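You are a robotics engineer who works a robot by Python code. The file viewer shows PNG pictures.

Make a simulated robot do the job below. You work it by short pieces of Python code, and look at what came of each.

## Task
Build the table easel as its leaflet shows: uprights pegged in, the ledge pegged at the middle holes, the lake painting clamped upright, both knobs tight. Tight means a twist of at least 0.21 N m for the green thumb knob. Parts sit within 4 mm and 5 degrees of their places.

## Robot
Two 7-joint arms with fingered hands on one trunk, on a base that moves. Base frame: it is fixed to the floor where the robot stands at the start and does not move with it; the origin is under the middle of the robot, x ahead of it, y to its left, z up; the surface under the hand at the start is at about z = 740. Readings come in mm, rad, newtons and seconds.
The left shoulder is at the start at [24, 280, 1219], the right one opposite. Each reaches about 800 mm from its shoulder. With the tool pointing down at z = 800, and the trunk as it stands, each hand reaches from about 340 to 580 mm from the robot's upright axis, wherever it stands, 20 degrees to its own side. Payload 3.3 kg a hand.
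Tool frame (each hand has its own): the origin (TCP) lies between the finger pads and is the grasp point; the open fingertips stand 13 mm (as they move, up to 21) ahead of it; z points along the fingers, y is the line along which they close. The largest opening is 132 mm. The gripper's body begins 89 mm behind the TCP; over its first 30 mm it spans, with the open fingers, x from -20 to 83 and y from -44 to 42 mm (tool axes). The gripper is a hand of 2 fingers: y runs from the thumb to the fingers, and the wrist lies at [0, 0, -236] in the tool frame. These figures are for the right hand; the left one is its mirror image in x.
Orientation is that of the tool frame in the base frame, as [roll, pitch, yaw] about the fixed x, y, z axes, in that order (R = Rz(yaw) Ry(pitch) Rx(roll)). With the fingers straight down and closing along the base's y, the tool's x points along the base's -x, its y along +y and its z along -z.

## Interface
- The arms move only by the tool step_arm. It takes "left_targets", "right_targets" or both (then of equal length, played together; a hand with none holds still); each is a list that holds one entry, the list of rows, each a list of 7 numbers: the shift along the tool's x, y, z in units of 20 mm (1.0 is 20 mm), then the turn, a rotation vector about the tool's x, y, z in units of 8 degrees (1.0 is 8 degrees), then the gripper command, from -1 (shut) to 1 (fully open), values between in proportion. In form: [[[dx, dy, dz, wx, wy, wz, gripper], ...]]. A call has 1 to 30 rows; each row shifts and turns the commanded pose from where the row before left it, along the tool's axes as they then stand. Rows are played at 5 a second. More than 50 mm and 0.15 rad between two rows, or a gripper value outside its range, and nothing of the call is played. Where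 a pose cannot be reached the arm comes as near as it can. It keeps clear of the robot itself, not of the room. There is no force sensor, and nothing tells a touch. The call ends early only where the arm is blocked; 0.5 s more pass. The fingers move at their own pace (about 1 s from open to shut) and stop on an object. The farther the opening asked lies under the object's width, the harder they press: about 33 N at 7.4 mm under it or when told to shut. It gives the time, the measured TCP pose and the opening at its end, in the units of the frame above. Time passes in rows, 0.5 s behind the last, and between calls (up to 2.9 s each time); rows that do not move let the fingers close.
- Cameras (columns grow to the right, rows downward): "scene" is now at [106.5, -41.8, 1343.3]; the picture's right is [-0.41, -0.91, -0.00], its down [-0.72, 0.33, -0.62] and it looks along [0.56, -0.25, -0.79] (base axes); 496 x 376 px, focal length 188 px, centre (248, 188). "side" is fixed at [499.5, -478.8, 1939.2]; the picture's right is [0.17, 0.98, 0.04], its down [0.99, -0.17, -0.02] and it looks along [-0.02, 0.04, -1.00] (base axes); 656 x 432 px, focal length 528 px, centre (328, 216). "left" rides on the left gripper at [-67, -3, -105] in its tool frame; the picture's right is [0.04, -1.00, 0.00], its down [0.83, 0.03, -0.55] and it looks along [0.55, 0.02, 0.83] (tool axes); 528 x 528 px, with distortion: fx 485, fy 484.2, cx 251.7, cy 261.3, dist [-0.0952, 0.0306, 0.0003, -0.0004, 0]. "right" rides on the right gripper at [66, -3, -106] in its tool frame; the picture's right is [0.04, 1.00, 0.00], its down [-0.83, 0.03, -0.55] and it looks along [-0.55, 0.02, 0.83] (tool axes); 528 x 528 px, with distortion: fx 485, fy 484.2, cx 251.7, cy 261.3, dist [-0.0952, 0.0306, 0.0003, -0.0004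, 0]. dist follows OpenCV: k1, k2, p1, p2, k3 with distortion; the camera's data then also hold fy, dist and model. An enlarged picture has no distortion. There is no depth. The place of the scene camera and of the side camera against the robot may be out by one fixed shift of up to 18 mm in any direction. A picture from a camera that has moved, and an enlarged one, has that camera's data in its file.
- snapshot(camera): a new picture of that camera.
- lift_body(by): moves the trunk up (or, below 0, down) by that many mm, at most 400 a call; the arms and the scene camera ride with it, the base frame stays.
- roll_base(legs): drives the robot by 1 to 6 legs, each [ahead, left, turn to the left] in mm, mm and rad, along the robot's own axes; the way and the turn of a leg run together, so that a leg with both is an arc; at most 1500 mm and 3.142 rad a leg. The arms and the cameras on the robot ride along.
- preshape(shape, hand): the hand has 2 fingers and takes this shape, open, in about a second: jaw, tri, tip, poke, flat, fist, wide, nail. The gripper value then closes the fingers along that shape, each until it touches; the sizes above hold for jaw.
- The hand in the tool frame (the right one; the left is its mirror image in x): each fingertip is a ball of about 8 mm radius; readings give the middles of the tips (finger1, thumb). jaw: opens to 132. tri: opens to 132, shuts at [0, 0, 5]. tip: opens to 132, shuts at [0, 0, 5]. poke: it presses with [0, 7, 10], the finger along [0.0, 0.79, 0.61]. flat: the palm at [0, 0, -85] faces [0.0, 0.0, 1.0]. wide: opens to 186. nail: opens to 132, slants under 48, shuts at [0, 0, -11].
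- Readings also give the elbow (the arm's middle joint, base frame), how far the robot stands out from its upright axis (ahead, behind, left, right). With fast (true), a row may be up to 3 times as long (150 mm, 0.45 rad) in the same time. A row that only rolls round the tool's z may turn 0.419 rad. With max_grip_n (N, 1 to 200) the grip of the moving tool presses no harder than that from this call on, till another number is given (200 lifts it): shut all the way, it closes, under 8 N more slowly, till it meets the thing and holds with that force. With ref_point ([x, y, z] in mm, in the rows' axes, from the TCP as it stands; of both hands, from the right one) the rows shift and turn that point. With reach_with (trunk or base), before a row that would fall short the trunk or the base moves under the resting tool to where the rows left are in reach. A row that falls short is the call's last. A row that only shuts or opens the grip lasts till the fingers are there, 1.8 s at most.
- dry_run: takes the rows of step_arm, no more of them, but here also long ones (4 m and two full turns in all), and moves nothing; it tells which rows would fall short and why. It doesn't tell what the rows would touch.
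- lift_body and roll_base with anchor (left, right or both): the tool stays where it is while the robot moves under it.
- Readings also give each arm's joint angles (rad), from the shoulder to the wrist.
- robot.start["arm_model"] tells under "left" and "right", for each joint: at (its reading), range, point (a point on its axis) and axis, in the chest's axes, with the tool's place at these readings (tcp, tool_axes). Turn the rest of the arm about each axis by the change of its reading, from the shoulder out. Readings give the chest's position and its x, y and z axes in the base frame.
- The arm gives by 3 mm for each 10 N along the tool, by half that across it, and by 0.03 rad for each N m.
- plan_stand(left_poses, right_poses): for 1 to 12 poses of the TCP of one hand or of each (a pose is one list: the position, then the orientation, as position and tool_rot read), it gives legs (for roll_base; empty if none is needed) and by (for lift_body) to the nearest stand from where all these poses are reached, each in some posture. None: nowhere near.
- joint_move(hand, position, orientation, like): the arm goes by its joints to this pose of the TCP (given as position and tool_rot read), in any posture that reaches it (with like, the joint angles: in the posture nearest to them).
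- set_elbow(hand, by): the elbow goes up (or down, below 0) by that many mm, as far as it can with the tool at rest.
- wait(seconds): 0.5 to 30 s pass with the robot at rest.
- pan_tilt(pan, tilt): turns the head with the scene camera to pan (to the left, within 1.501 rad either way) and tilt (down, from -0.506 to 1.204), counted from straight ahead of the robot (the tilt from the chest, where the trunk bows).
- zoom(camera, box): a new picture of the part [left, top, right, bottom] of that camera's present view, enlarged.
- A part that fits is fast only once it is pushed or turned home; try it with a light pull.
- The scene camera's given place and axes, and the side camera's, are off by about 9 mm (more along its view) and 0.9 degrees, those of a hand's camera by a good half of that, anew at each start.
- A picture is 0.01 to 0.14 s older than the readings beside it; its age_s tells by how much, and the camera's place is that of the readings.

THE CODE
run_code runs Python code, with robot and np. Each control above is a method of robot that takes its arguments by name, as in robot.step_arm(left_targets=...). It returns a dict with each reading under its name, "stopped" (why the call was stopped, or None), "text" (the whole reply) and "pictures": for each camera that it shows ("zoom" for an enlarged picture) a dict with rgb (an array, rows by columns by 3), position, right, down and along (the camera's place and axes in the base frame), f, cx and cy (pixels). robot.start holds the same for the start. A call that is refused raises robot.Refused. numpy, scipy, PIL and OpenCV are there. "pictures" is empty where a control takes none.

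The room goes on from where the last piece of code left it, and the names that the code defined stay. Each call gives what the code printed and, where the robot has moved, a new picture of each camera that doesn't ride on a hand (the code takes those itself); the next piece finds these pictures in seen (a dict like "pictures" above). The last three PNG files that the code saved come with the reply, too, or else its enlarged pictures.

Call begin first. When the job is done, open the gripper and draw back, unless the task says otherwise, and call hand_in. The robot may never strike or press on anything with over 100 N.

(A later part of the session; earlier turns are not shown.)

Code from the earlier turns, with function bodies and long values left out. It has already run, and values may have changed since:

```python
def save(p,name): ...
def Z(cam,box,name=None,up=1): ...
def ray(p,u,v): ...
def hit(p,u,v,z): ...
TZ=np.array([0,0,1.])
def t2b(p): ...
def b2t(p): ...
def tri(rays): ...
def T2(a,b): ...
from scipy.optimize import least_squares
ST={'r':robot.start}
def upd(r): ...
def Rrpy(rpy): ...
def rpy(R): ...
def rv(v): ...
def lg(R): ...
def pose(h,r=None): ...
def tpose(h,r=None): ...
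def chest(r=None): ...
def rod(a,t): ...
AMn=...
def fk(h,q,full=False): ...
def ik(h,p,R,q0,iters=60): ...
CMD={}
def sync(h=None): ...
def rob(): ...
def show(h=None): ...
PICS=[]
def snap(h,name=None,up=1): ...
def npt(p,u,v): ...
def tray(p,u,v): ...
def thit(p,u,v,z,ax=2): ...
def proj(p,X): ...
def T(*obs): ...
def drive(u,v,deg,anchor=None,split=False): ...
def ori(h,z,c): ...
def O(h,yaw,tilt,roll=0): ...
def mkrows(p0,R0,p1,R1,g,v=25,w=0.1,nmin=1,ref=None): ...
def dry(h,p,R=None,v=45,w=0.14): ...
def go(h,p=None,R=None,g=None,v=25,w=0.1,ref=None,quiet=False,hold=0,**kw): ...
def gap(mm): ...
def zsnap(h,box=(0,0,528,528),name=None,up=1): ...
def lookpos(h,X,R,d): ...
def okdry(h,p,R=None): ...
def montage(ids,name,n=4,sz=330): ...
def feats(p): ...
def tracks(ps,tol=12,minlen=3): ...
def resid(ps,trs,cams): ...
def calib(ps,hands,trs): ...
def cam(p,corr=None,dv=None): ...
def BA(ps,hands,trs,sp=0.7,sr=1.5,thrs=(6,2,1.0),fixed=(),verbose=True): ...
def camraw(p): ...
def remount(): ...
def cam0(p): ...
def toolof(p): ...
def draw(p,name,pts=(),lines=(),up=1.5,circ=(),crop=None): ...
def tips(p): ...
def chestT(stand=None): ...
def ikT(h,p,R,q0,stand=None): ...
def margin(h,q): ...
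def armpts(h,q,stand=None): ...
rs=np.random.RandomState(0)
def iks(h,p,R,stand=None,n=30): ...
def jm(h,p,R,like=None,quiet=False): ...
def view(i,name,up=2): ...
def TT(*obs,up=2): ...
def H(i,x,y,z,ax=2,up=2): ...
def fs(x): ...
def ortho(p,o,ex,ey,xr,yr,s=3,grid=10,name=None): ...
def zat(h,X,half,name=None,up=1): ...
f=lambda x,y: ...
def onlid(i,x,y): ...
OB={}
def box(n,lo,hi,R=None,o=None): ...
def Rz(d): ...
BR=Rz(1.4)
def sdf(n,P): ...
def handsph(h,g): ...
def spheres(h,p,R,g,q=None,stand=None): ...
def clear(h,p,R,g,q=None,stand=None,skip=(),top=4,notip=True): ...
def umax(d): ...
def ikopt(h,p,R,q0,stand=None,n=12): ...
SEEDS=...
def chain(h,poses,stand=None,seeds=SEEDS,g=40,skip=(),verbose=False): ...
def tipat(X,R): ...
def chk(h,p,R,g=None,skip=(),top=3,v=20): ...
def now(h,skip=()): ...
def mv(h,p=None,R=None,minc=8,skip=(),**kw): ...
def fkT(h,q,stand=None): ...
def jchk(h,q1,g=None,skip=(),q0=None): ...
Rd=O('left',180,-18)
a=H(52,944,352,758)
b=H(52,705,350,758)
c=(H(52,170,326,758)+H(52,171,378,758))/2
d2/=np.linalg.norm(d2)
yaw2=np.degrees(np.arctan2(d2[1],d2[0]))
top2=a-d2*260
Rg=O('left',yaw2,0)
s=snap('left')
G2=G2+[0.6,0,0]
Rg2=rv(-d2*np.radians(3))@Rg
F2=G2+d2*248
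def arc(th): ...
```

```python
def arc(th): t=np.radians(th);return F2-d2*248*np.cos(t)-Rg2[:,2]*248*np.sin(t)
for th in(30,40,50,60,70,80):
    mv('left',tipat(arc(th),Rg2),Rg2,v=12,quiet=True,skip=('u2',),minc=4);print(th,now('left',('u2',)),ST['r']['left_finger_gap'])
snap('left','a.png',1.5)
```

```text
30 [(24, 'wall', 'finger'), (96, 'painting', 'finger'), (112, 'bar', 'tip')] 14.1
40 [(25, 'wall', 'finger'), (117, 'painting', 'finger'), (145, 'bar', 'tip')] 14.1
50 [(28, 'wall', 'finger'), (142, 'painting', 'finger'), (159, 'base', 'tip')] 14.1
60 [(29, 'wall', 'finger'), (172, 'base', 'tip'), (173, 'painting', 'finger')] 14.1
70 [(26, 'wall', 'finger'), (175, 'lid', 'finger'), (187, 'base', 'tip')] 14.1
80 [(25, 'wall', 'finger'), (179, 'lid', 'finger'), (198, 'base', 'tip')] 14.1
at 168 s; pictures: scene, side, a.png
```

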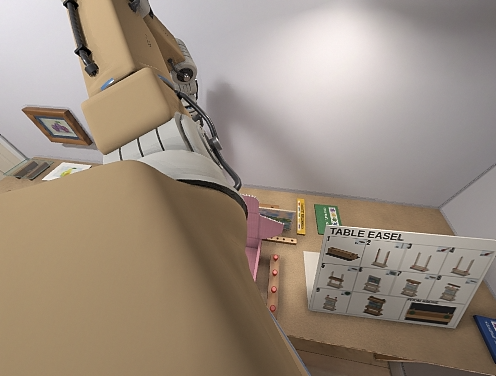

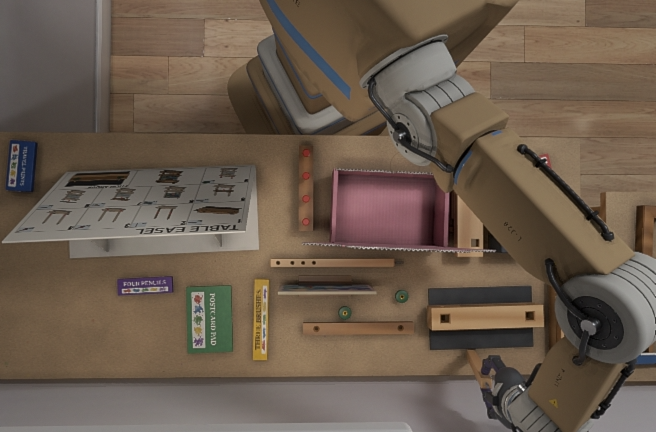

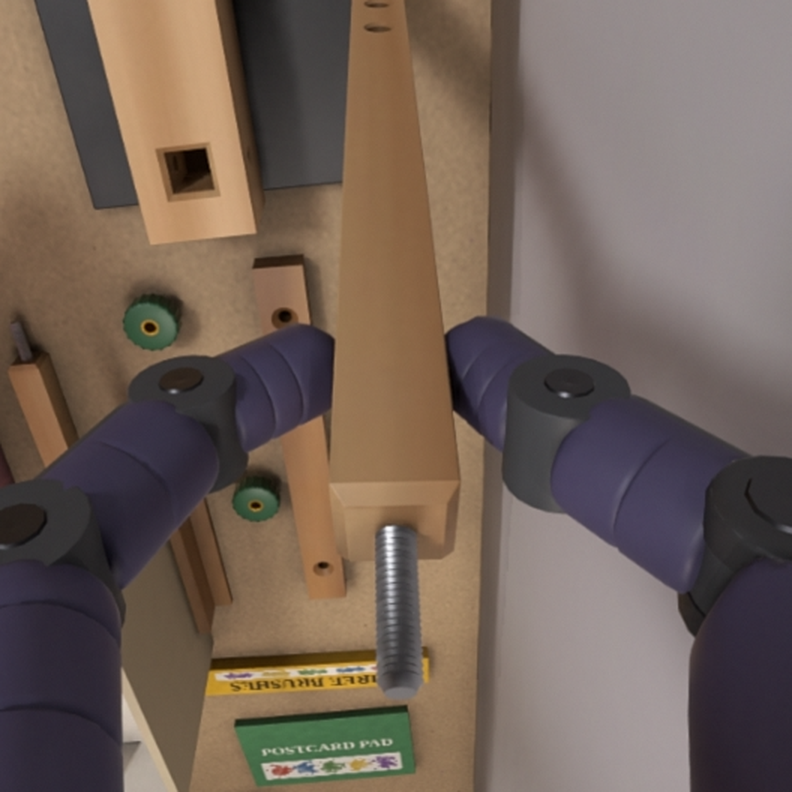

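```python
def fitpose(obs,o0,R0,prior=None,up=1.5,verbose=True):
    "obs: (picture, model point, x, y) in the shown picture's pixels"
    def F(x):
        o=o0+x[:3];R=rv(x[3:]/100)@R0
        r=[(proj(p,o+R@np.array(m,float))[0]-[(a+.5)/up-.5,(b+.5)/up-.5])/0.7 for p,m,a,b in obs]
        r.append(x/100)
        if prior: r.append(prior(o,R))
        return np.concatenate(r)
    s=least_squares(F,np.zeros(6));o=o0+s.x[:3];R=rv(s.x[3:]/100)@R0
    if verbose: print('res px',np.round(s.fun[:2*len(obs)]*0.7,1).tolist())
    return o,R
s=PICS[-1];tp,tR=toolof(s);tipc=tp+5*tR[:,2]
R0=np.stack([-tR[:,0],tR[:,1],-tR[:,2]],1);o0=tipc-248*R0[:,2]
obs=[(s,(9,9,275),330,482),(s,(9,-9,275),459,479),(s,(9,0,98),377,28),(s,(9,0,74),377,4),(s,(0,0,301),400,690)]
o,R=fitpose(obs,o0,R0,prior=lambda o,R:(R.T@(tipc-o)-[0,0,248])/[2,1,3])
print('foot',o,'axis',np.round(R[:,2],3).tolist(),'tip in part',R.T@(tipc-o),'tilt in hand',np.degrees(lg(R0.T@R)))
```

```text
res px [-0.2, -0.2, 0.1, -0.1, 0.4, 0.1, -0.3, -0.1, 0.2, 0.2]
foot [863.9  -3.7 751.5] axis [-0.04, -0.22, 0.975] tip in part [  4.7  -1.4 248.4] tilt in hand [  0.9 -12.6  -1. ]
at 168 s; pictures: none, as the robot has not moved
```

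```python
del OB['u2']
p,_=CMD['left']
mv('left',[835,-50,1050],O('left',yaw2,0),v=12,quiet=True)
mv('left',[830,-40,1055],O('left',yaw2,22),v=12,w=0.05,hold=5)
snap('left','a.png',1.5)
go('left',g=-1,max_grip_n=33,hold=4)
s=snap('left','b.png',1.5);print(ST['r']['left_fingertips'])
```

```text
left [ 829.8  -40.1 1053.9] z [0.01, 0.38, -0.93] y [-1.0, 0.03, 0.0] gap 14.1  err [-0.2 -0.1 -1.1] rot(mrad) [ 4.   0.4 -2.4] 
   q [-0.05, 2.29, -1.04, 1.75, -0.79, 0.38, -0.55] elb [ 660.7 -130.5 1470.9]
robot [ 186.5 -330.9  -62. ] chest z 1298.2 t 171.9 stopped None
   path [(49, 'wall', 'wrist'), (166, 'lid', 'finger'), (248, 'base', 'tip')] now [(50, 'wall', 'finger'), (161, 'lid', 'finger'), (250, 'base', 'tip')]
left [ 829.8  -40.1 1053.9] z [0.01, 0.38, -0.93] y [-1.0, 0.03, 0.0] gap 14.4  err [-0.2 -0.1 -1.1] rot(mrad) [ 4.   0.4 -2.4] 
   q [-0.05, 2.29, -1.04, 1.75, -0.79, 0.38, -0.55] elb [ 660.7 -130.5 1470.9]
robot [ 186.5 -330.9  -62. ] chest z 1298.2 t 173.0 stopped None
[[0.7, 16.2, 4.6], [0.2, -12.2, 3.5]]
at 173 s; pictures: scene, side, a.png, b.png
```

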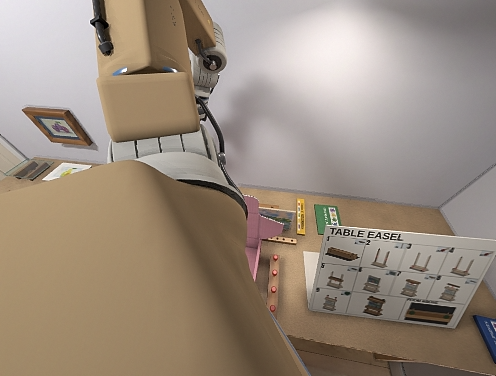

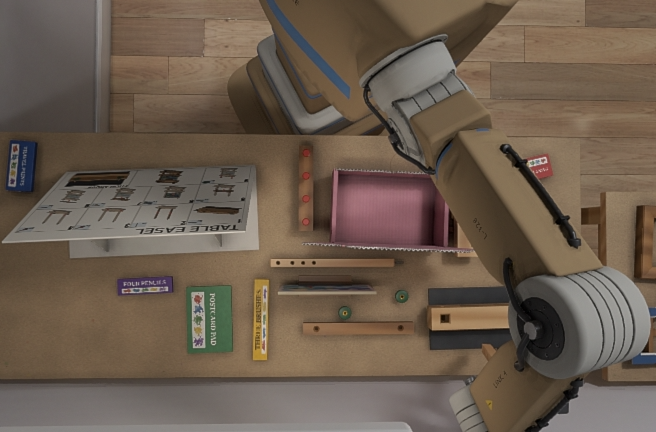

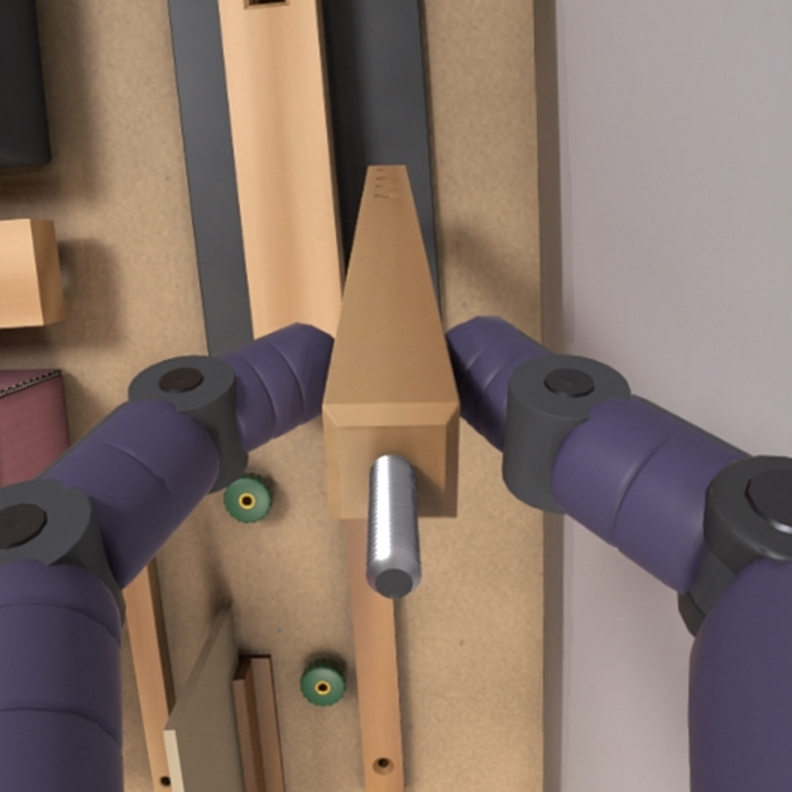

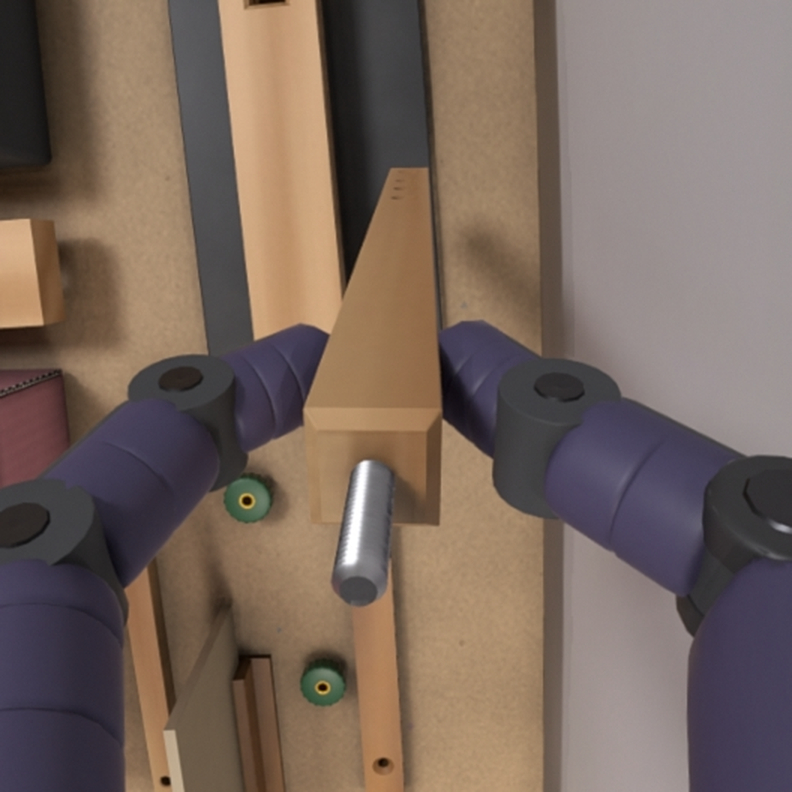

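```python
tp,tR=toolof(s);tipc=tp+tR@np.mean(ST['r']['left_fingertips'],0)
R0=np.stack([-tR[:,0],tR[:,1],-tR[:,2]],1);o0=tipc-248*R0[:,2]
obs=[(s,(9,9,275),305,408),(s,(9,-9,275),441,407),(s,(-9,9,275),311,522),(s,(-9,-9,275),439,525),(s,(9,9,3),391,168),(s,(9,-9,3),428,168),(s,(9,0,98),397,198),(s,(0,0,302),358,589)]
o,R=fitpose(obs,o0,R0,prior=lambda o,R:(R.T@(tipc-o)-[0,0,248])/[3,1,3])
print('foot',o,'axis',np.round(R[:,2],3).tolist(),'tip in part',R.T@(tipc-o),'tilt in hand',np.degrees(lg(R0.T@R)))
HELD=(tR.T@(o-tp),tR.T@R)
def toolfor(o,R,held=None):
    a,B=held or HELD;tR=R@B.T;return np.array(o,float)-tR@a,tR
SOCK={'L':np.array([772.6,117.4,790.5]),'R':np.array([777.2,-72.0,790.5])}
for y in(1.4,181.4):
    a=toolfor(SOCK['L']+[0,0,25],Rz(y));b=toolfor(SOCK['L']-[0,0,33],Rz(y));print(a[0],np.round(a[1][:,2],2).tolist(),dry('left',*a)[:200],chk('left',*a))
```

```text
res px [-0.0, -0.9, -0.7, 0.3, 1.0, -1.5, -0.8, -2.2, -1.8, 0.4, -1.4, 0.1, 3.7, 0.7, 0.1, 2.8]
foot [838.   12.  805.6] axis [-0.046, -0.215, 0.975] tip in part [  3.3  -0.7 249.9] tilt in hand [-2.4  9.6 -0.6]
[ 775.8  114.6 1069.4] [0.17, 0.05, -0.99] every row is in reach
left fingertips at the last pose, as now bent (base frame): [[786.0, -2.0, 1065.0], [782.0, -30.0, 1066.0]] [(58, 'wall', 'finger'), (166, 'lid', 'finger'), (253, 'base', 'tip')]
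[ 769.4  120.2 1069.4] [-0.17, -0.05, -0.99] every row is in reach
left fingertips at the last pose, as now bent (base frame): [[775.0, -28.0, 1065.0], [779.0, 0.0, 1066.0]] [(41, 'wall', 'wrist'), (165, 'lid', 'finger'), (252, 'base', 'tip')]
at 173 s; pictures: scene, side
```

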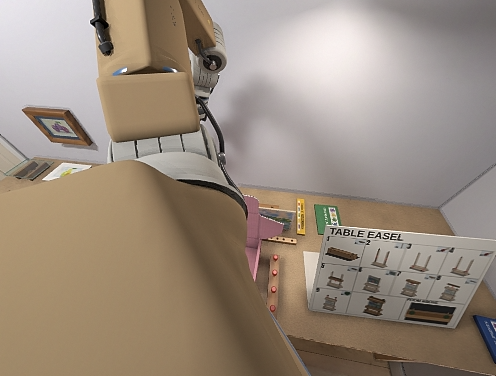

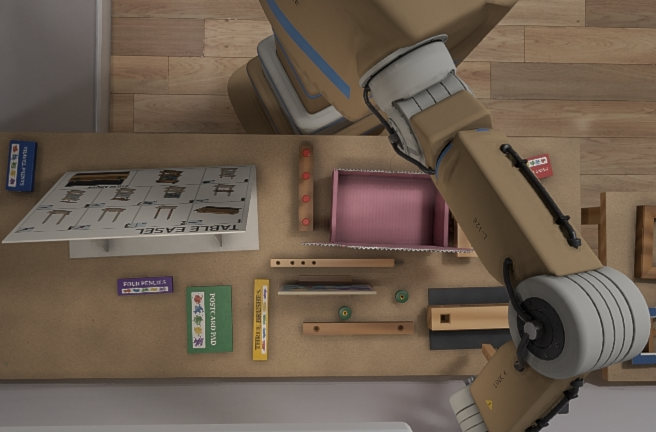

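```python
mv('left',CMD['left'][0]+[0,0,25],quiet=True)
a=toolfor(SOCK['L']+[-25,0,30],Rz(1.4));mv('left',*a,v=15,w=0.07,hold=2)
s=snap('left');print(s['id'])
def sq(c,h,R=BR): return [np.array(c)+R@np.array([x*h,y*h,0]) for x,y in((1,1),(1,-1),(-1,-1),(-1,1),(1,1))]
def heldpose(s,held=None):
    tp,tR=toolof(s);a,B=held or HELD;return tp+tR@a,tR@B
o,R=heldpose(s)
z=zat('left',SOCK['L']+[-10,0,10],55)
draw(z,'a.png',lines=[sq(SOCK['L'],11.5),sq(o+3*R[:,2],9,R)],up=1.5);draw(s,'b.png',up=1.5,lines=[sq(o+275*R[:,2],9,R)])
```

```text
left [ 747.8  115.5 1073.6] z [0.17, 0.05, -0.98] y [-0.04, 1.0, 0.04] gap 14.5  err [-3.   0.9 -0.8] rot(mrad) [ 2.3 -1.6  1.4] 
   q [0.46, 2.5, -2.06, 1.67, -0.04, 0.57, -2.44] elb [ 564.   -36.  1489.7]
robot [ 186.5 -330.9  -62. ] chest z 1298.8 t 178.8 stopped None
   path [(60, 'wall', 'finger'), (171, 'lid', 'finger'), (270, 'base', 'tip')] now [(120, 'wall', 'camera'), (197, 'lid', 'tip'), (268, 'ledge', 'tip')]
59
at 179 s; pictures: scene, side, a.png, b.png
```

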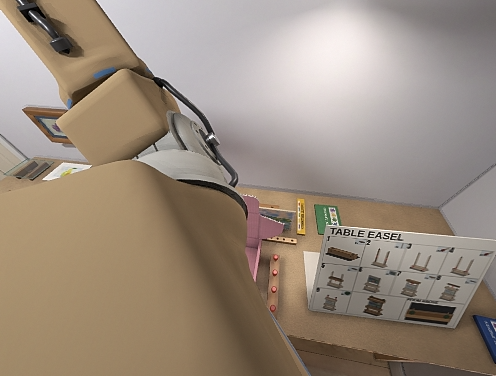

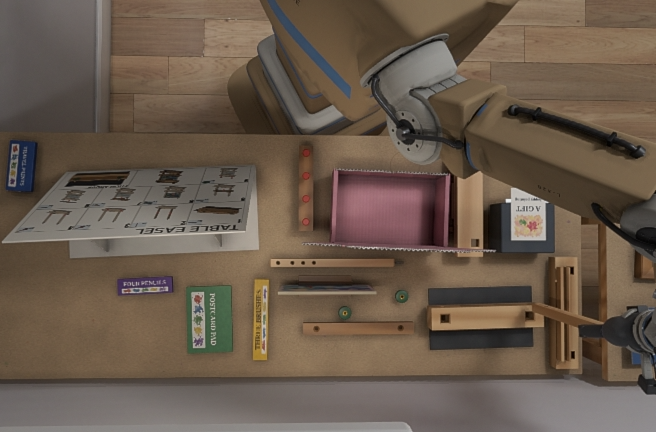

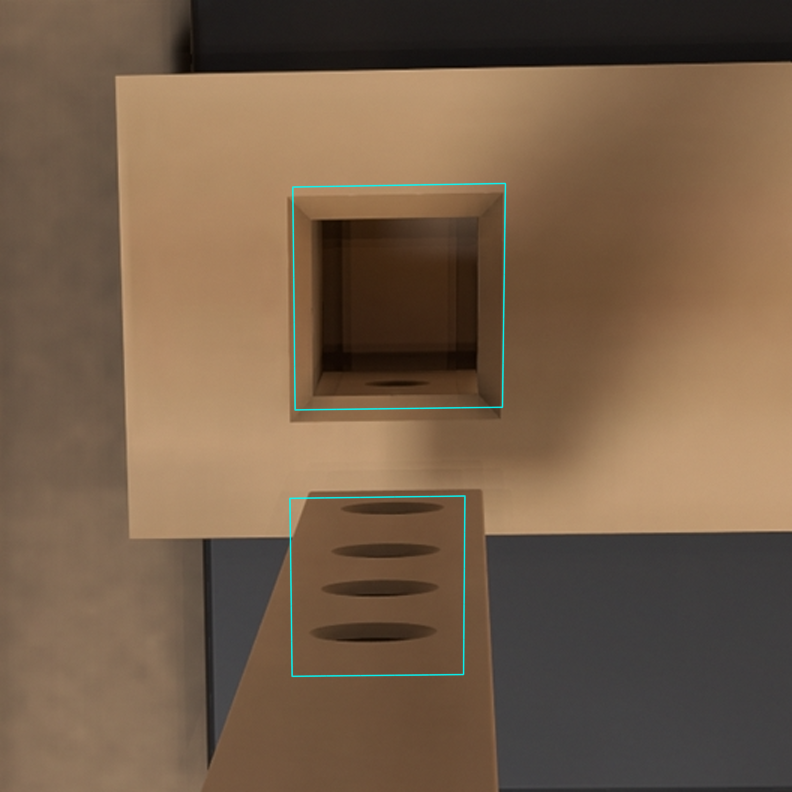

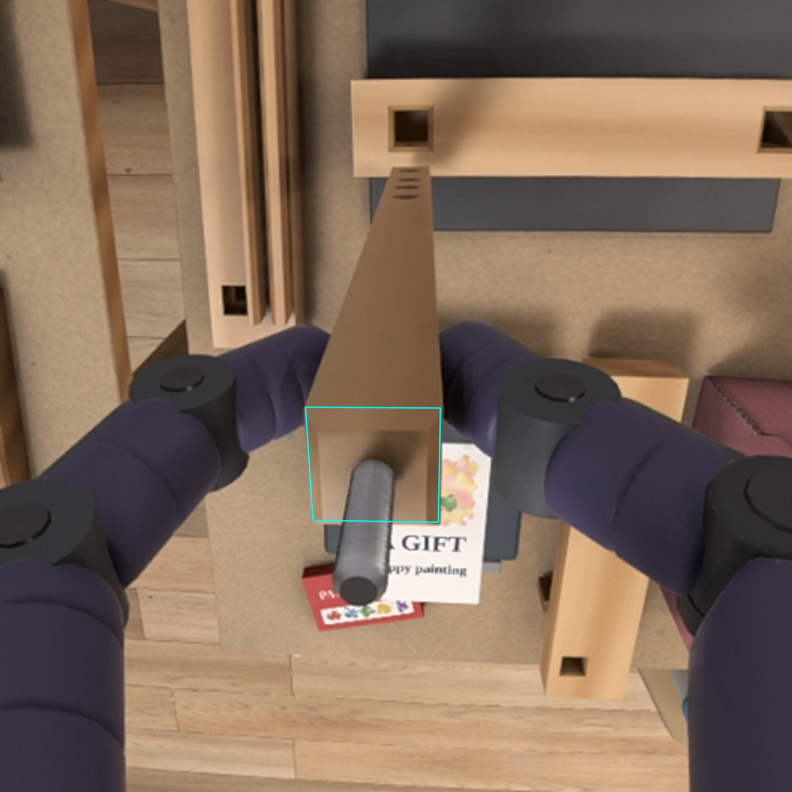

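```python
def refit(obs,s,up=1.5):
    global HELD
    o0,R0=heldpose(s);o,R=fitpose(obs,o0,R0,up=up);tp,tR=toolof(s);HELD=(tR.T@(o-tp),tR.T@R)
    print('origin',o,'rot vs base',np.degrees(lg(R@BR.T)));return o,R
obs=[(s,(9,9,275),305,408),(s,(9,-9,275),441,407),(s,(-9,9,275),311,522),(s,(-9,-9,275),439,525),
 (z,(9,9,3),309,490),(z,(9,-9,3),482,489),(z,(9,0,18),392,508),(z,(9,0,50),385,550),(z,(9,0,74),380,588),(z,(9,0,98),373,632)]
o,R=refit(obs,s)
def Hh(p,x,y,z,up=1.5,ax=2): return thit(p,(x+.5)/up-.5,(y+.5)/up-.5,z,ax)
cs=np.array([Hh(z,*a,790.5) for a in((287,197),(503,193),(501,418),(290,421))]);print(cs,cs.mean(0))
print('base edge',Hh(z,116,76,790.5),Hh(z,790,62,790.5),Hh(z,129,538,790.5))
sock=cs.mean(0)
def corr_to(h,s,o_des,R_des,held=None,gain=1):
    "commanded pose that takes the held part from its pose in picture s to the wanted one"
    tp,tR=toolof(s);dp,dR=toolfor(o_des,R_des,held);cp,cR=CMD[h]
    return cp+(dp-tp),dR@tR.T@cR
a=corr_to('left',s,sock+[0,0,6],BR);mv('left',*a,v=8,hold=2)
s=snap('left');o,R=heldpose(s);print(o)
z=zat('left',SOCK['L']+[0,0,5],45)
draw(z,'a.png',lines=[sq(sock,11.7),sq(o+3*R[:,2],9,R)],up=1.5)
z2=zat('side',SOCK['L']+[0,0,20],36);draw(z2,'b.png',lines=[sq(sock,11.7),sq(o+3*R[:,2],9,R)],up=1.5)
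```

```text
res px [-0.8, -1.1, 0.7, 0.6, 0.2, -0.0, 0.2, -0.2, -1.1, 0.0, 1.1, -0.5, 0.4, -0.7, 0.4, 0.1, -0.4, 0.3, -0.5, 1.0]
origin [747.2 116.6 821.9] rot vs base [-0.2 -0.1 -0.1]
[[782.8 129.7 790.5]
 [783.4 106.4 790.5]
 [760.2 105.7 790.5]
 [759.6 129.1 790.5]] [771.5 117.7 790.5]
base edge [794.7 148.3 790.5] [796.5  76.5 790.5] [746.8 147.2 790.5]
left [ 773.7  117.1 1048.6] z [0.17, 0.05, -0.98] y [-0.04, 1.0, 0.04] gap 14.4  err [-1.9  2.2 -0.4] rot(mrad) [-0.1 -3.6  0.1] 
   q [0.5, 2.4, -2.05, 1.57, -0.05, 0.56, -2.41] elb [ 584.8  -25.  1464.9]
robot [ 186.5 -330.9  -62. ] chest z 1298.8 t 180.3 stopped None
   path [(92, 'wall', 'camera'), (204, 'lid', 'finger'), (244, 'base', 'tip')] now [(94, 'wall', 'camera'), (202, 'lid', 'finger'), (243, 'ledge', 'tip')]
[772.1 118.3 796.6]
at 180 s; pictures: scene, side, a.png, b.png
```

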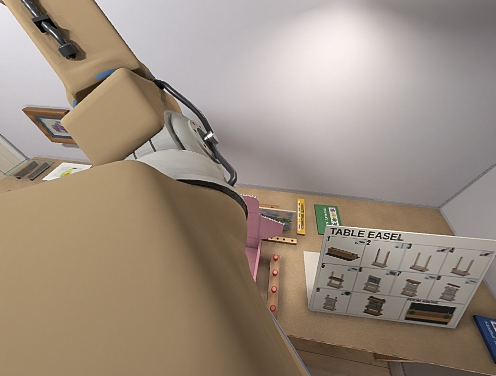

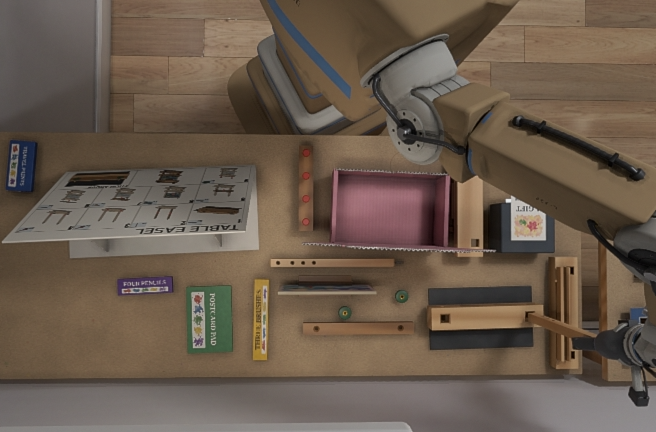

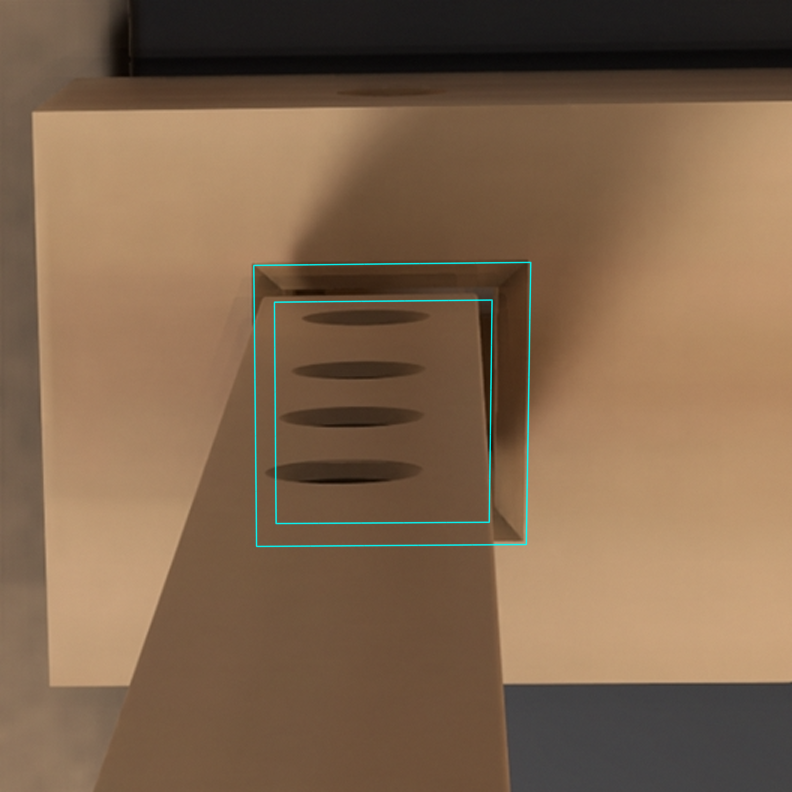

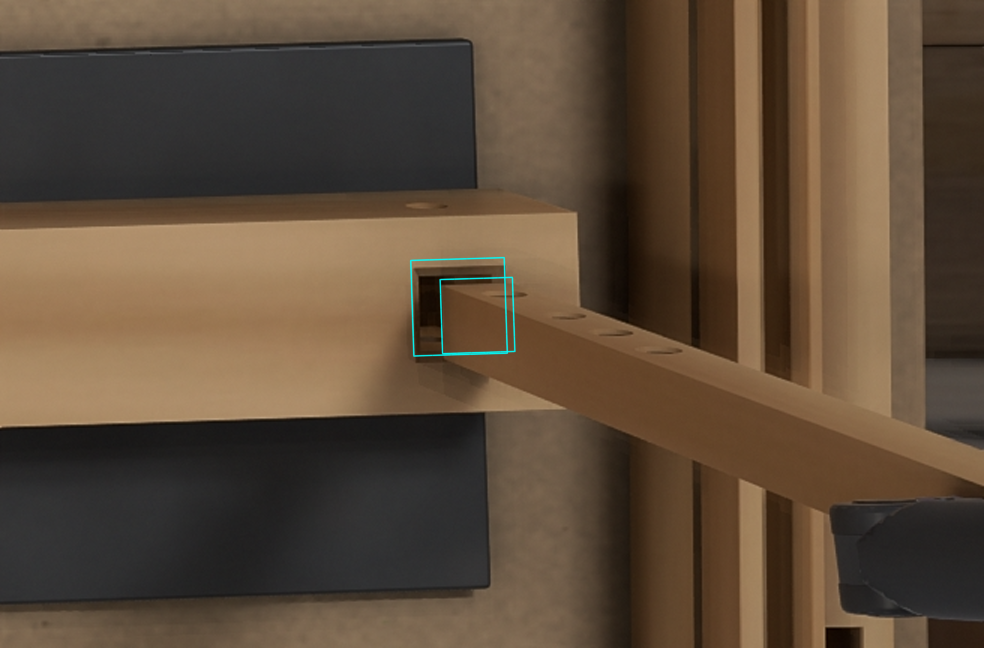

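```python
def rel(h,d,**kw): return go(h,CMD[h][0]+np.array(d,float),**kw)
def err(h): p,R=tpose(h);return np.r_[p-CMD[h][0],lg(R@CMD[h][1].T)*1000]
rel('left',[-0.8,-1.4,0],quiet=True)
for dz in(8,8,8,8,5):
    rel('left',[0,0,-dz],v=3,quiet=True);e=err('left');print(CMD['left'][0],e,ST['r']['left_fingertips'])
    if e[2]>3: break
s=snap('left','b.png',1.5);o,R=heldpose(s);print(o)
z=zat('left',SOCK['L']+[0,0,5],45,'a.png',1.5)
```

```text
[ 774.8  113.5 1041. ] [-1.3  2.2 -0.5 -2.  -4.6  1.7] [[-0.1, 15.9, 4.1], [0.2, -12.2, 3.5]]
[ 774.8  113.5 1033. ] [-1.   1.9  0.6 -3.  -5.7 -1.4] [[-0.2, 14.7, 4.0], [0.6, -11.6, 4.5]]
[ 774.8  113.5 1025. ] [-1.3  1.5 -0.2 -2.  -5.6  2.7] [[-0.2, 14.7, 4.0], [0.6, -11.6, 4.5]]
[ 774.8  113.5 1017. ] [-1.3  1.   1.4 -2.  -4.6  0.7] [[-0.2, 14.7, 4.0], [0.6, -11.6, 4.5]]
[ 774.8  113.5 1012. ] [-1.5  1.6  0.  -3.  -4.7 -0.4] [[-0.2, 14.7, 4.0], [0.6, -11.6, 4.5]]
[772.4 115.9 759.9]
at 186 s; pictures: scene, side, b.png, a.png
```

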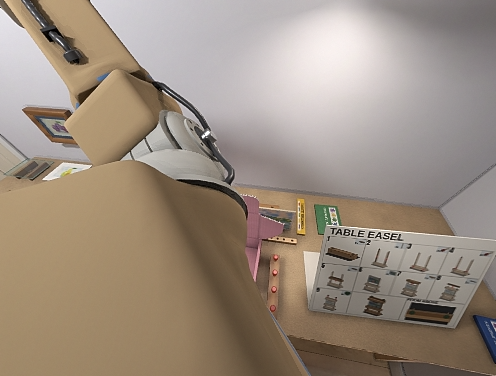

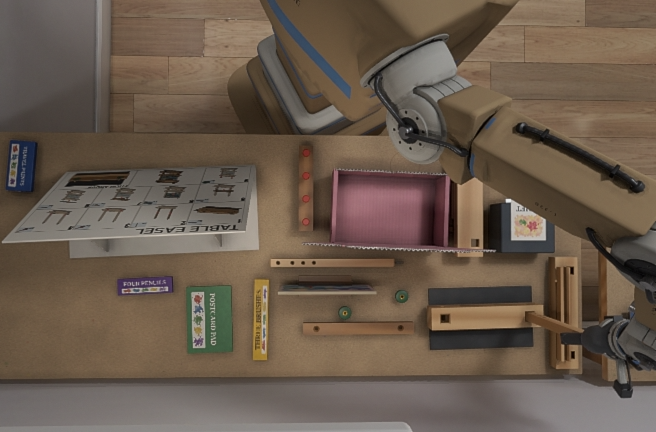

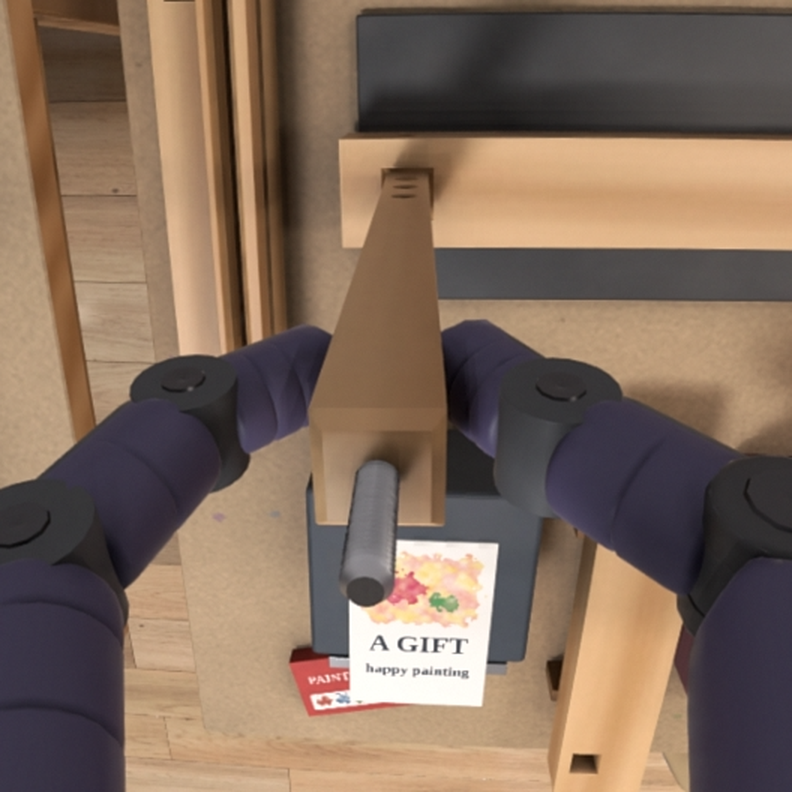

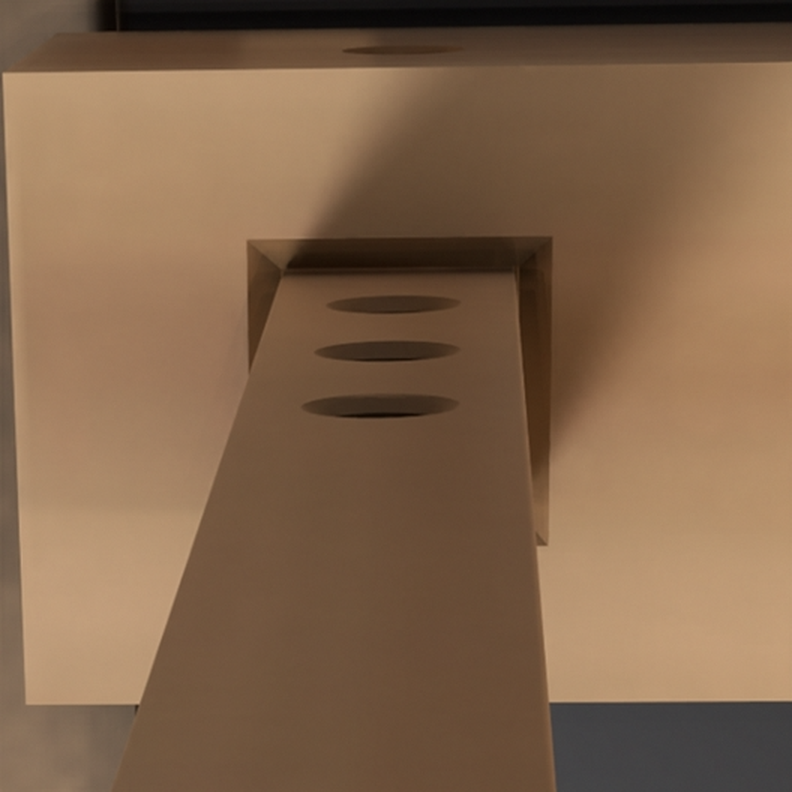

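```python
for k in range(6):
    rel('left',[0,0,-2.5],v=2,quiet=True);e=err('left');s=snap('left');o,R=heldpose(s);print(CMD['left'][0],e,'foot',o,ST['r']['left_fingertips'])
    if toolof(s)[0][2]-CMD['left'][0][2]>3.2: break
draw(s,'b.png',up=1.5,lines=[sq(o+275*R[:,2],9,R)])
```

```text
[ 774.8  113.5 1009.5] [-0.6  2.3 -0.1 -2.1 -3.6  1.7] foot [772.8 117.  757.4] [[-0.2, 14.7, 4.0], [0.6, -11.6, 4.5]]
[ 774.8  113.5 1007. ] [-0.1  1.3  1.5 -1.1 -3.6 -0.1] foot [773.2 115.9 756.5] [[-0.2, 14.7, 4.0], [0.6, -11.6, 4.5]]
[ 774.8  113.5 1004.5] [-0.4  1.3  3.5  0.9 -4.5  2.2] foot [773.5 116.5 755.4] [[-0.2, 14.7, 4.0], [0.6, -11.6, 4.5]]
[ 774.8  113.5 1002. ] [-0.2  0.8  6.1  0.1 -9.6  3.1] foot [774.7 116.4 755.3] [[-0.2, 14.7, 4.0], [0.6, -11.6, 4.5]]
at 188 s; pictures: scene, side, b.png
```

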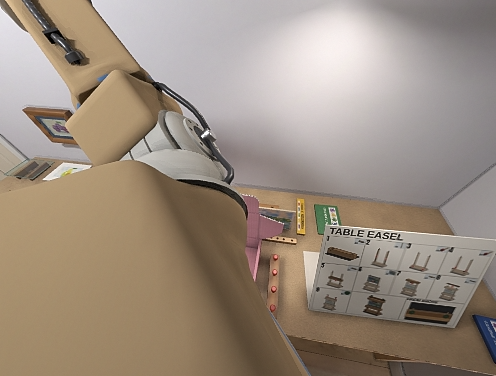

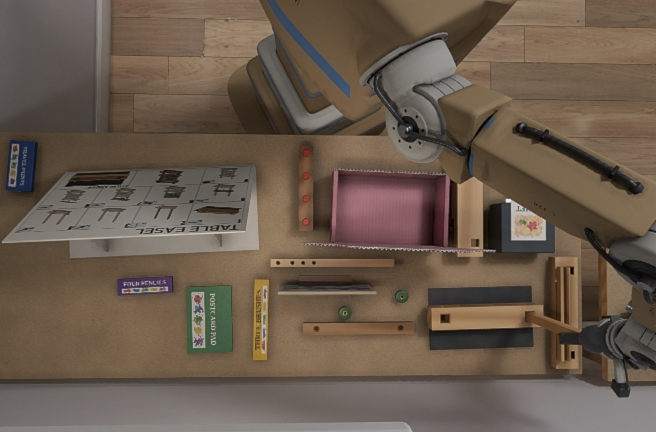

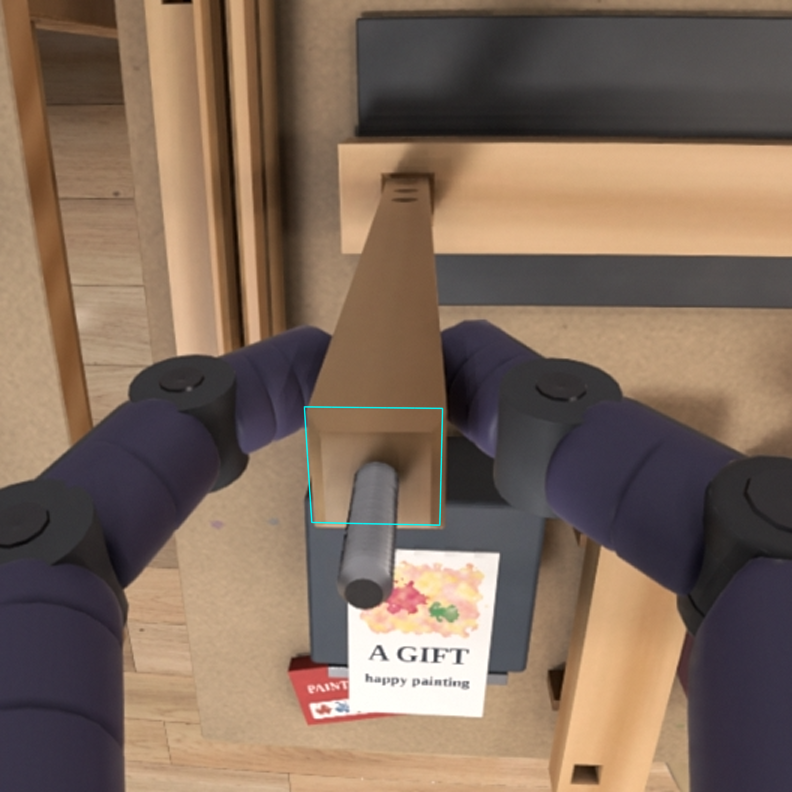

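```python
rel('left',[0,0,5],v=3,quiet=True)
go('left',g=gap(50),hold=3,quiet=True)
rel('left',[0,0,95],v=15)
box('upL',[-9,-9,756],[9,9,1034],BR,[772,117.3,0]);box('stL',[-3,-3,1034],[3,3,1060],BR,[772,117.3,0])
snap('left','a.png',1.5)
def Rpull(t,lean=3): return rv([0,np.radians(lean),0])@O('left',90,t)
for v,t in((-447,14),(-490,10),(-527,5)):
    R=Rpull(t);p=tipat([656.5,v,751],R)
    b=chain('left',[(p,R)],None,[[0.4,1.2,-0.7,1.2,-1,0,-1],[1.5,0.6,-1.5,1.5,-1,0,-1]]);q=b[3][0]
    print(np.round(R[:,2],2).tolist(),np.round(q,2).tolist(),armpts('left',q)[0][3],clear('left',p,R,28,q,skip=('u1',),top=5))
```

```text
left [ 773.3  114.5 1102. ] z [0.16, 0.05, -0.99] y [-0.04, 1.0, 0.05] gap 50.0  err [-1.5  1.   0. ] rot(mrad) [ 1.8 -0.5  2.4] 
   q [0.39, 2.49, -1.99, 1.57, -0.04, 0.69, -2.39] elb [ 572.5  -47.8 1494.7]
robot [ 186.5 -330.9  -62. ] chest z 1298.7 t 192.6 stopped None
[-0.05, 0.24, -0.97] [1.18, 0.52, -2.02, 1.08, -1.08, 0.06, 0.14] [ 665.  -371.2 1185.3] [(7, 'brush', 'finger'), (9, 'table', 'finger'), (10, 'painting', 'finger'), (28, 'leaflet', 'wrist'), (31, 'leafbase', 'finger')]
[-0.05, 0.17, -0.98] [1.18, 0.44, -2.0, 0.95, -1.05, 0.1, 0.1] [ 650.9 -387.8 1182.8] [(2, 'leafbase', 'tip'), (3, 'brush', 'finger'), (9, 'table', 'finger'), (24, 'painting', 'camera'), (28, 'leaflet', 'wrist')]
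[-0.05, 0.09, -0.99] [1.18, 0.41, -1.97, 0.88, -1.0, 0.1, 0.06] [ 643.8 -394.6 1180.8] [(1, 'leafbase', 'tip'), (9, 'table', 'finger'), (19, 'pad', 'finger'), (21, 'leafrib', 'finger'), (22, 'leafrib2', 'palm')]
at 193 s; pictures: scene, side, a.png
```

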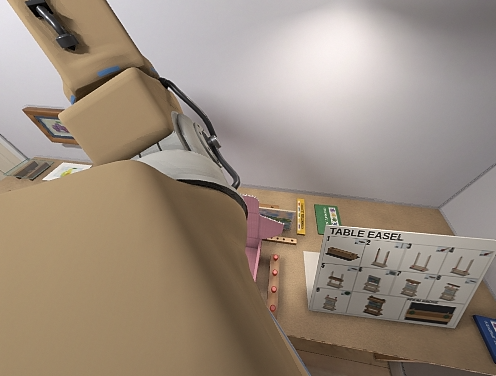

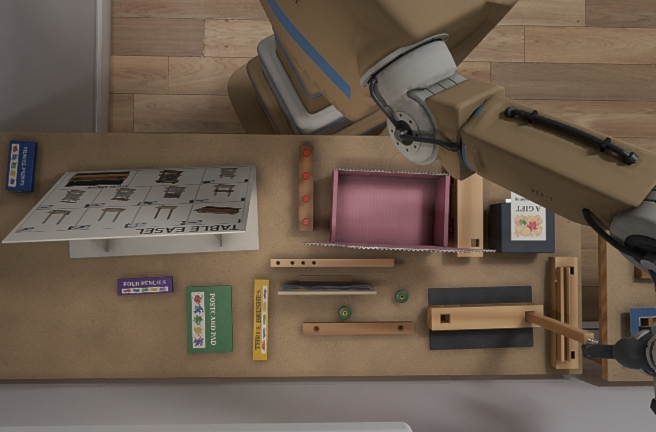

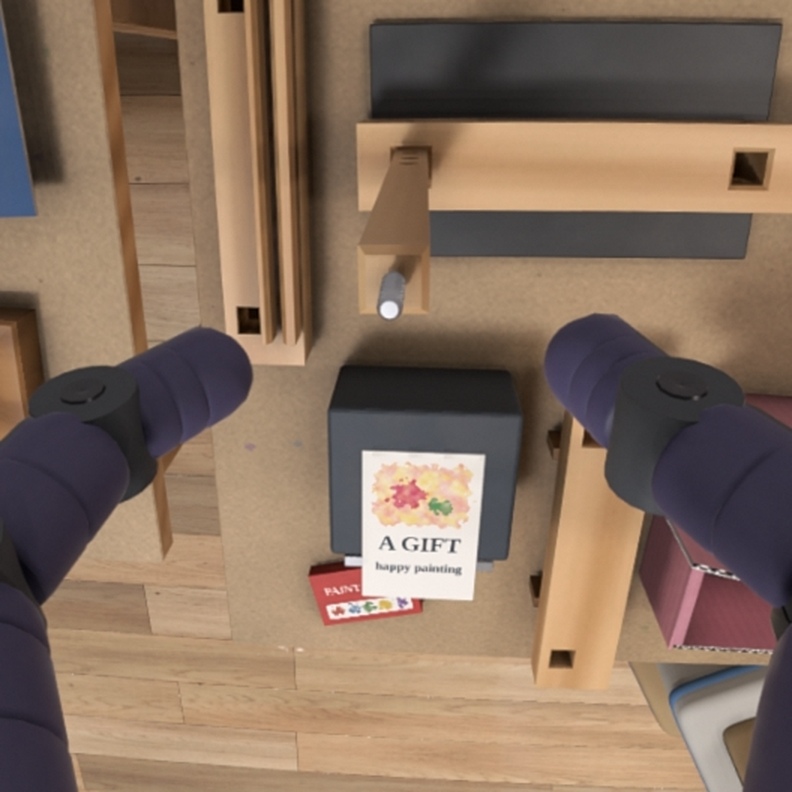

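```python
mv('left',[780,0,1120],O('left',45,5),quiet=True,g=gap(28))
mv('left',[780,-200,1080],O('left',90,5),quiet=True);show('left')
R=Rpull(14)
p=tipat([700,-450,930],R);print(dry('left',p,R));print(chk('left',p,R))
q,e=ikopt('left',p,R,[1.18,0.52,-2.02,1.08,-1.08,0.06,0.14]);print(np.round(q,2).tolist(),e,jchk('left',q))
```

```text
NOT MOVED [(86, 'wall', 'wrist'), (119, 'lid', 'finger'), (120, 'stL', 'tip')] left hand would fall short: row 4, 5, 6 (row 4: joint 1, 2, 5 at its end (1 is at the shoulder); short by 33.0 mm and 0.122 rad; another posture of the arm reaches the last pose; with reach_with the robot looks for a place from which the rows are in reach)
left fingertips at the last pose, as now bent (base frame): [[712.0, -325.0, 1076.0], [756.0, -333.0, 1076.0]]
Traceback (most recent call last):
  File "code53", line 3, in <module>
    mv('left',[780,-200,1080],O('left',90,5),quiet=True);show('left')
    ~~^^^^^^^^^^^^^^^^^^^^^^^^^^^^^^^^^^^^^^^^^^^^^^^^^^
  File "code34", line 15, in mv
    if c[0][0]<minc or not ok: print('NOT MOVED',c,tx[:400]);raise RuntimeError('check')
                                                             ^^^^^^^^^^^^^^^^^^^^^^^^^^^
RuntimeError: check
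at 195 s; pictures: scene, side
```

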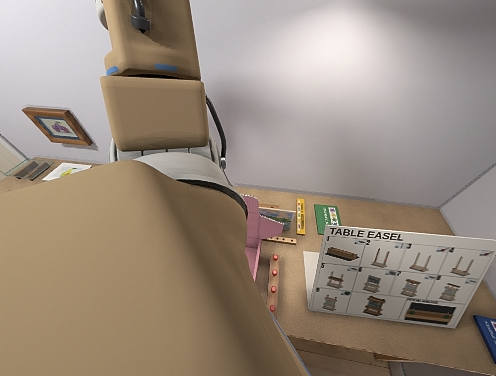

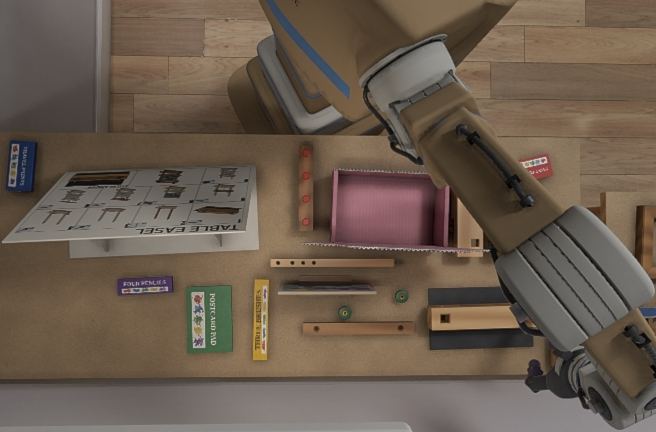

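```python
def jopts(h,p,R,stand=None,n=14,g=None,skip=(),show_=True):
    q0=np.array(ST['r'][h+'_joint angles']);rng=AMn[h]['rng'];out=[]
    for s_ in [q0]+SEEDS+[rng[:,0]+(rng[:,1]-rng[:,0])*(0.1+0.8*rs.rand(7)) for _ in range(n)]:
        q,e=ikopt(h,p,R,s_,stand)
        if e<1 and all(np.abs(q-o[0]).max()>0.3 for o in out):
            c,lo,hi=jchk(h,q,g,skip);out.append((q,c,lo,hi))
    out.sort(key=lambda o:-min(margin(h,o[0]),o[1][0][0]/150))
    if show_:
        for q,c,lo,hi in out: print(np.round(q,2).tolist(),'m %.2f'%margin(h,q),'elb',armpts(h,q,stand)[0][3],c[:2],lo,hi)
    return out
show('left')
o_=jopts('left',[760,-380,1080],O('left',90,5))
print(dry('left',[800,-200,980],O('left',90,0)))
print(robot.dry_run.__doc__)
```

```text
left [ 779.5   -0.  1120.9] z [0.06, 0.07, -1.0] y [-0.71, 0.71, 0.0] gap 27.1  err [-0.5 -0.   0.9] rot(mrad) [ 5.2 -0.1  0.2] 
   q [-0.16, 2.56, -1.8, 1.83, 0.35, 0.65, -1.23] elb [ 618.  -162.  1525.8]
robot [ 186.5 -330.9  -62. ] chest z 1298.2 t 194.7 stopped None
[2.25, -0.07, 2.08, 1.9, 0.86, 0.56, 0.8] m 0.33 elb [ 561.6 -424.7 1468.9] [(48, 'wall', 'camera'), (101, 'stL', 'tip')] [ 575.4 -535.2 1055.7] [ 810.3  133.8 1704.7]
[-0.48, 2.31, 0.19, 1.87, -1.08, 0.51, 0.18] m 0.25 elb [ 687.9 -222.4 1461.7] [(60, 'wall', 'camera'), (101, 'stL', 'tip')] [ 760.  -379.9 1039.8] [ 816.     4.1 1120. ]
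every row is in reach
left fingertips at the last pose, as now bent (base frame): [[732.0, -329.0, 976.0], [776.0, -336.0, 976.0]]
None
at 195 s; pictures: scene, side
```

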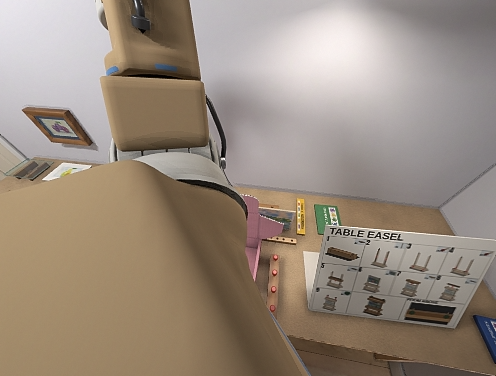

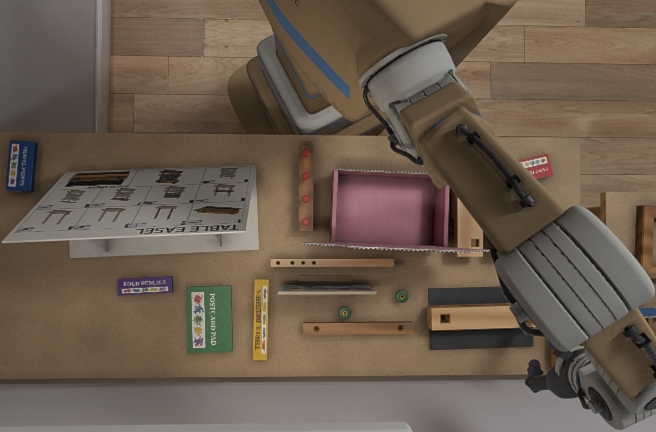

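```python
mv('left',[800,-200,980],O('left',90,0))
mv('left',[770,-380,930],O('left',90,8))
R=Rpull(14);p=tipat([680,-455,900],R);print(dry('left',p,R));print(chk('left',p,R))
```

```text
left [ 799.5 -199.4  979.8] z [-0.0, -0.0, -1.0] y [-1.0, -0.0, 0.0] gap 27.1  err [-0.5  0.6 -0.2] rot(mrad) [-0.   0.6  2.5] 
   q [-0.46, 2.38, -0.97, 1.94, 0.02, 0.33, -0.06] elb [ 682.8 -207.  1465.6]
robot [ 186.5 -330.9  -62. ] chest z 1297.3 t 197.1 stopped None
   path [(75, 'wall', 'finger'), (114, 'lid', 'finger'), (114, 'stL', 'finger')] now [(76, 'wall', 'finger'), (117, 'painting', 'tip'), (122, 'lid', 'finger')]
left [ 769.  -380.1  930.9] z [-0.0, 0.14, -0.99] y [-1.0, -0.0, 0.0] gap 27.1  err [-1.  -0.1  0.9] rot(mrad) [4.4 2.6 3.8] 
   q [-0.97, 2.4, 0.1, 1.74, -0.63, 0.32, 0.29] elb [ 709.8 -301.3 1395.1]
robot [ 186.5 -330.9  -62. ] chest z 1298.5 t 199.2 stopped None
   path [(54, 'painting', 'tip'), (78, 'wall', 'finger'), (101, 'lid', 'finger')] now [(54, 'painting', 'tip'), (101, 'lid', 'finger'), (106, 'wall', 'finger')]
left hand would fall short: row 3 (row 3: joint 1, 2 at its end (1 is at the shoulder); short by 37.0 mm and 0.035 rad; another posture of the arm reaches the last pose; with reach_with the robot looks for a place from which the rows are in reach)
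left fingertips at the last pose, as now bent (base frame): [[571.0, -560.0, 901.0], [615.0, -567.0, 899.0]]
[(22, 'painting', 'tip'), (49, 'leaflet', 'palm'), (64, 'lid', 'finger')]
at 199 s; pictures: scene, side
```

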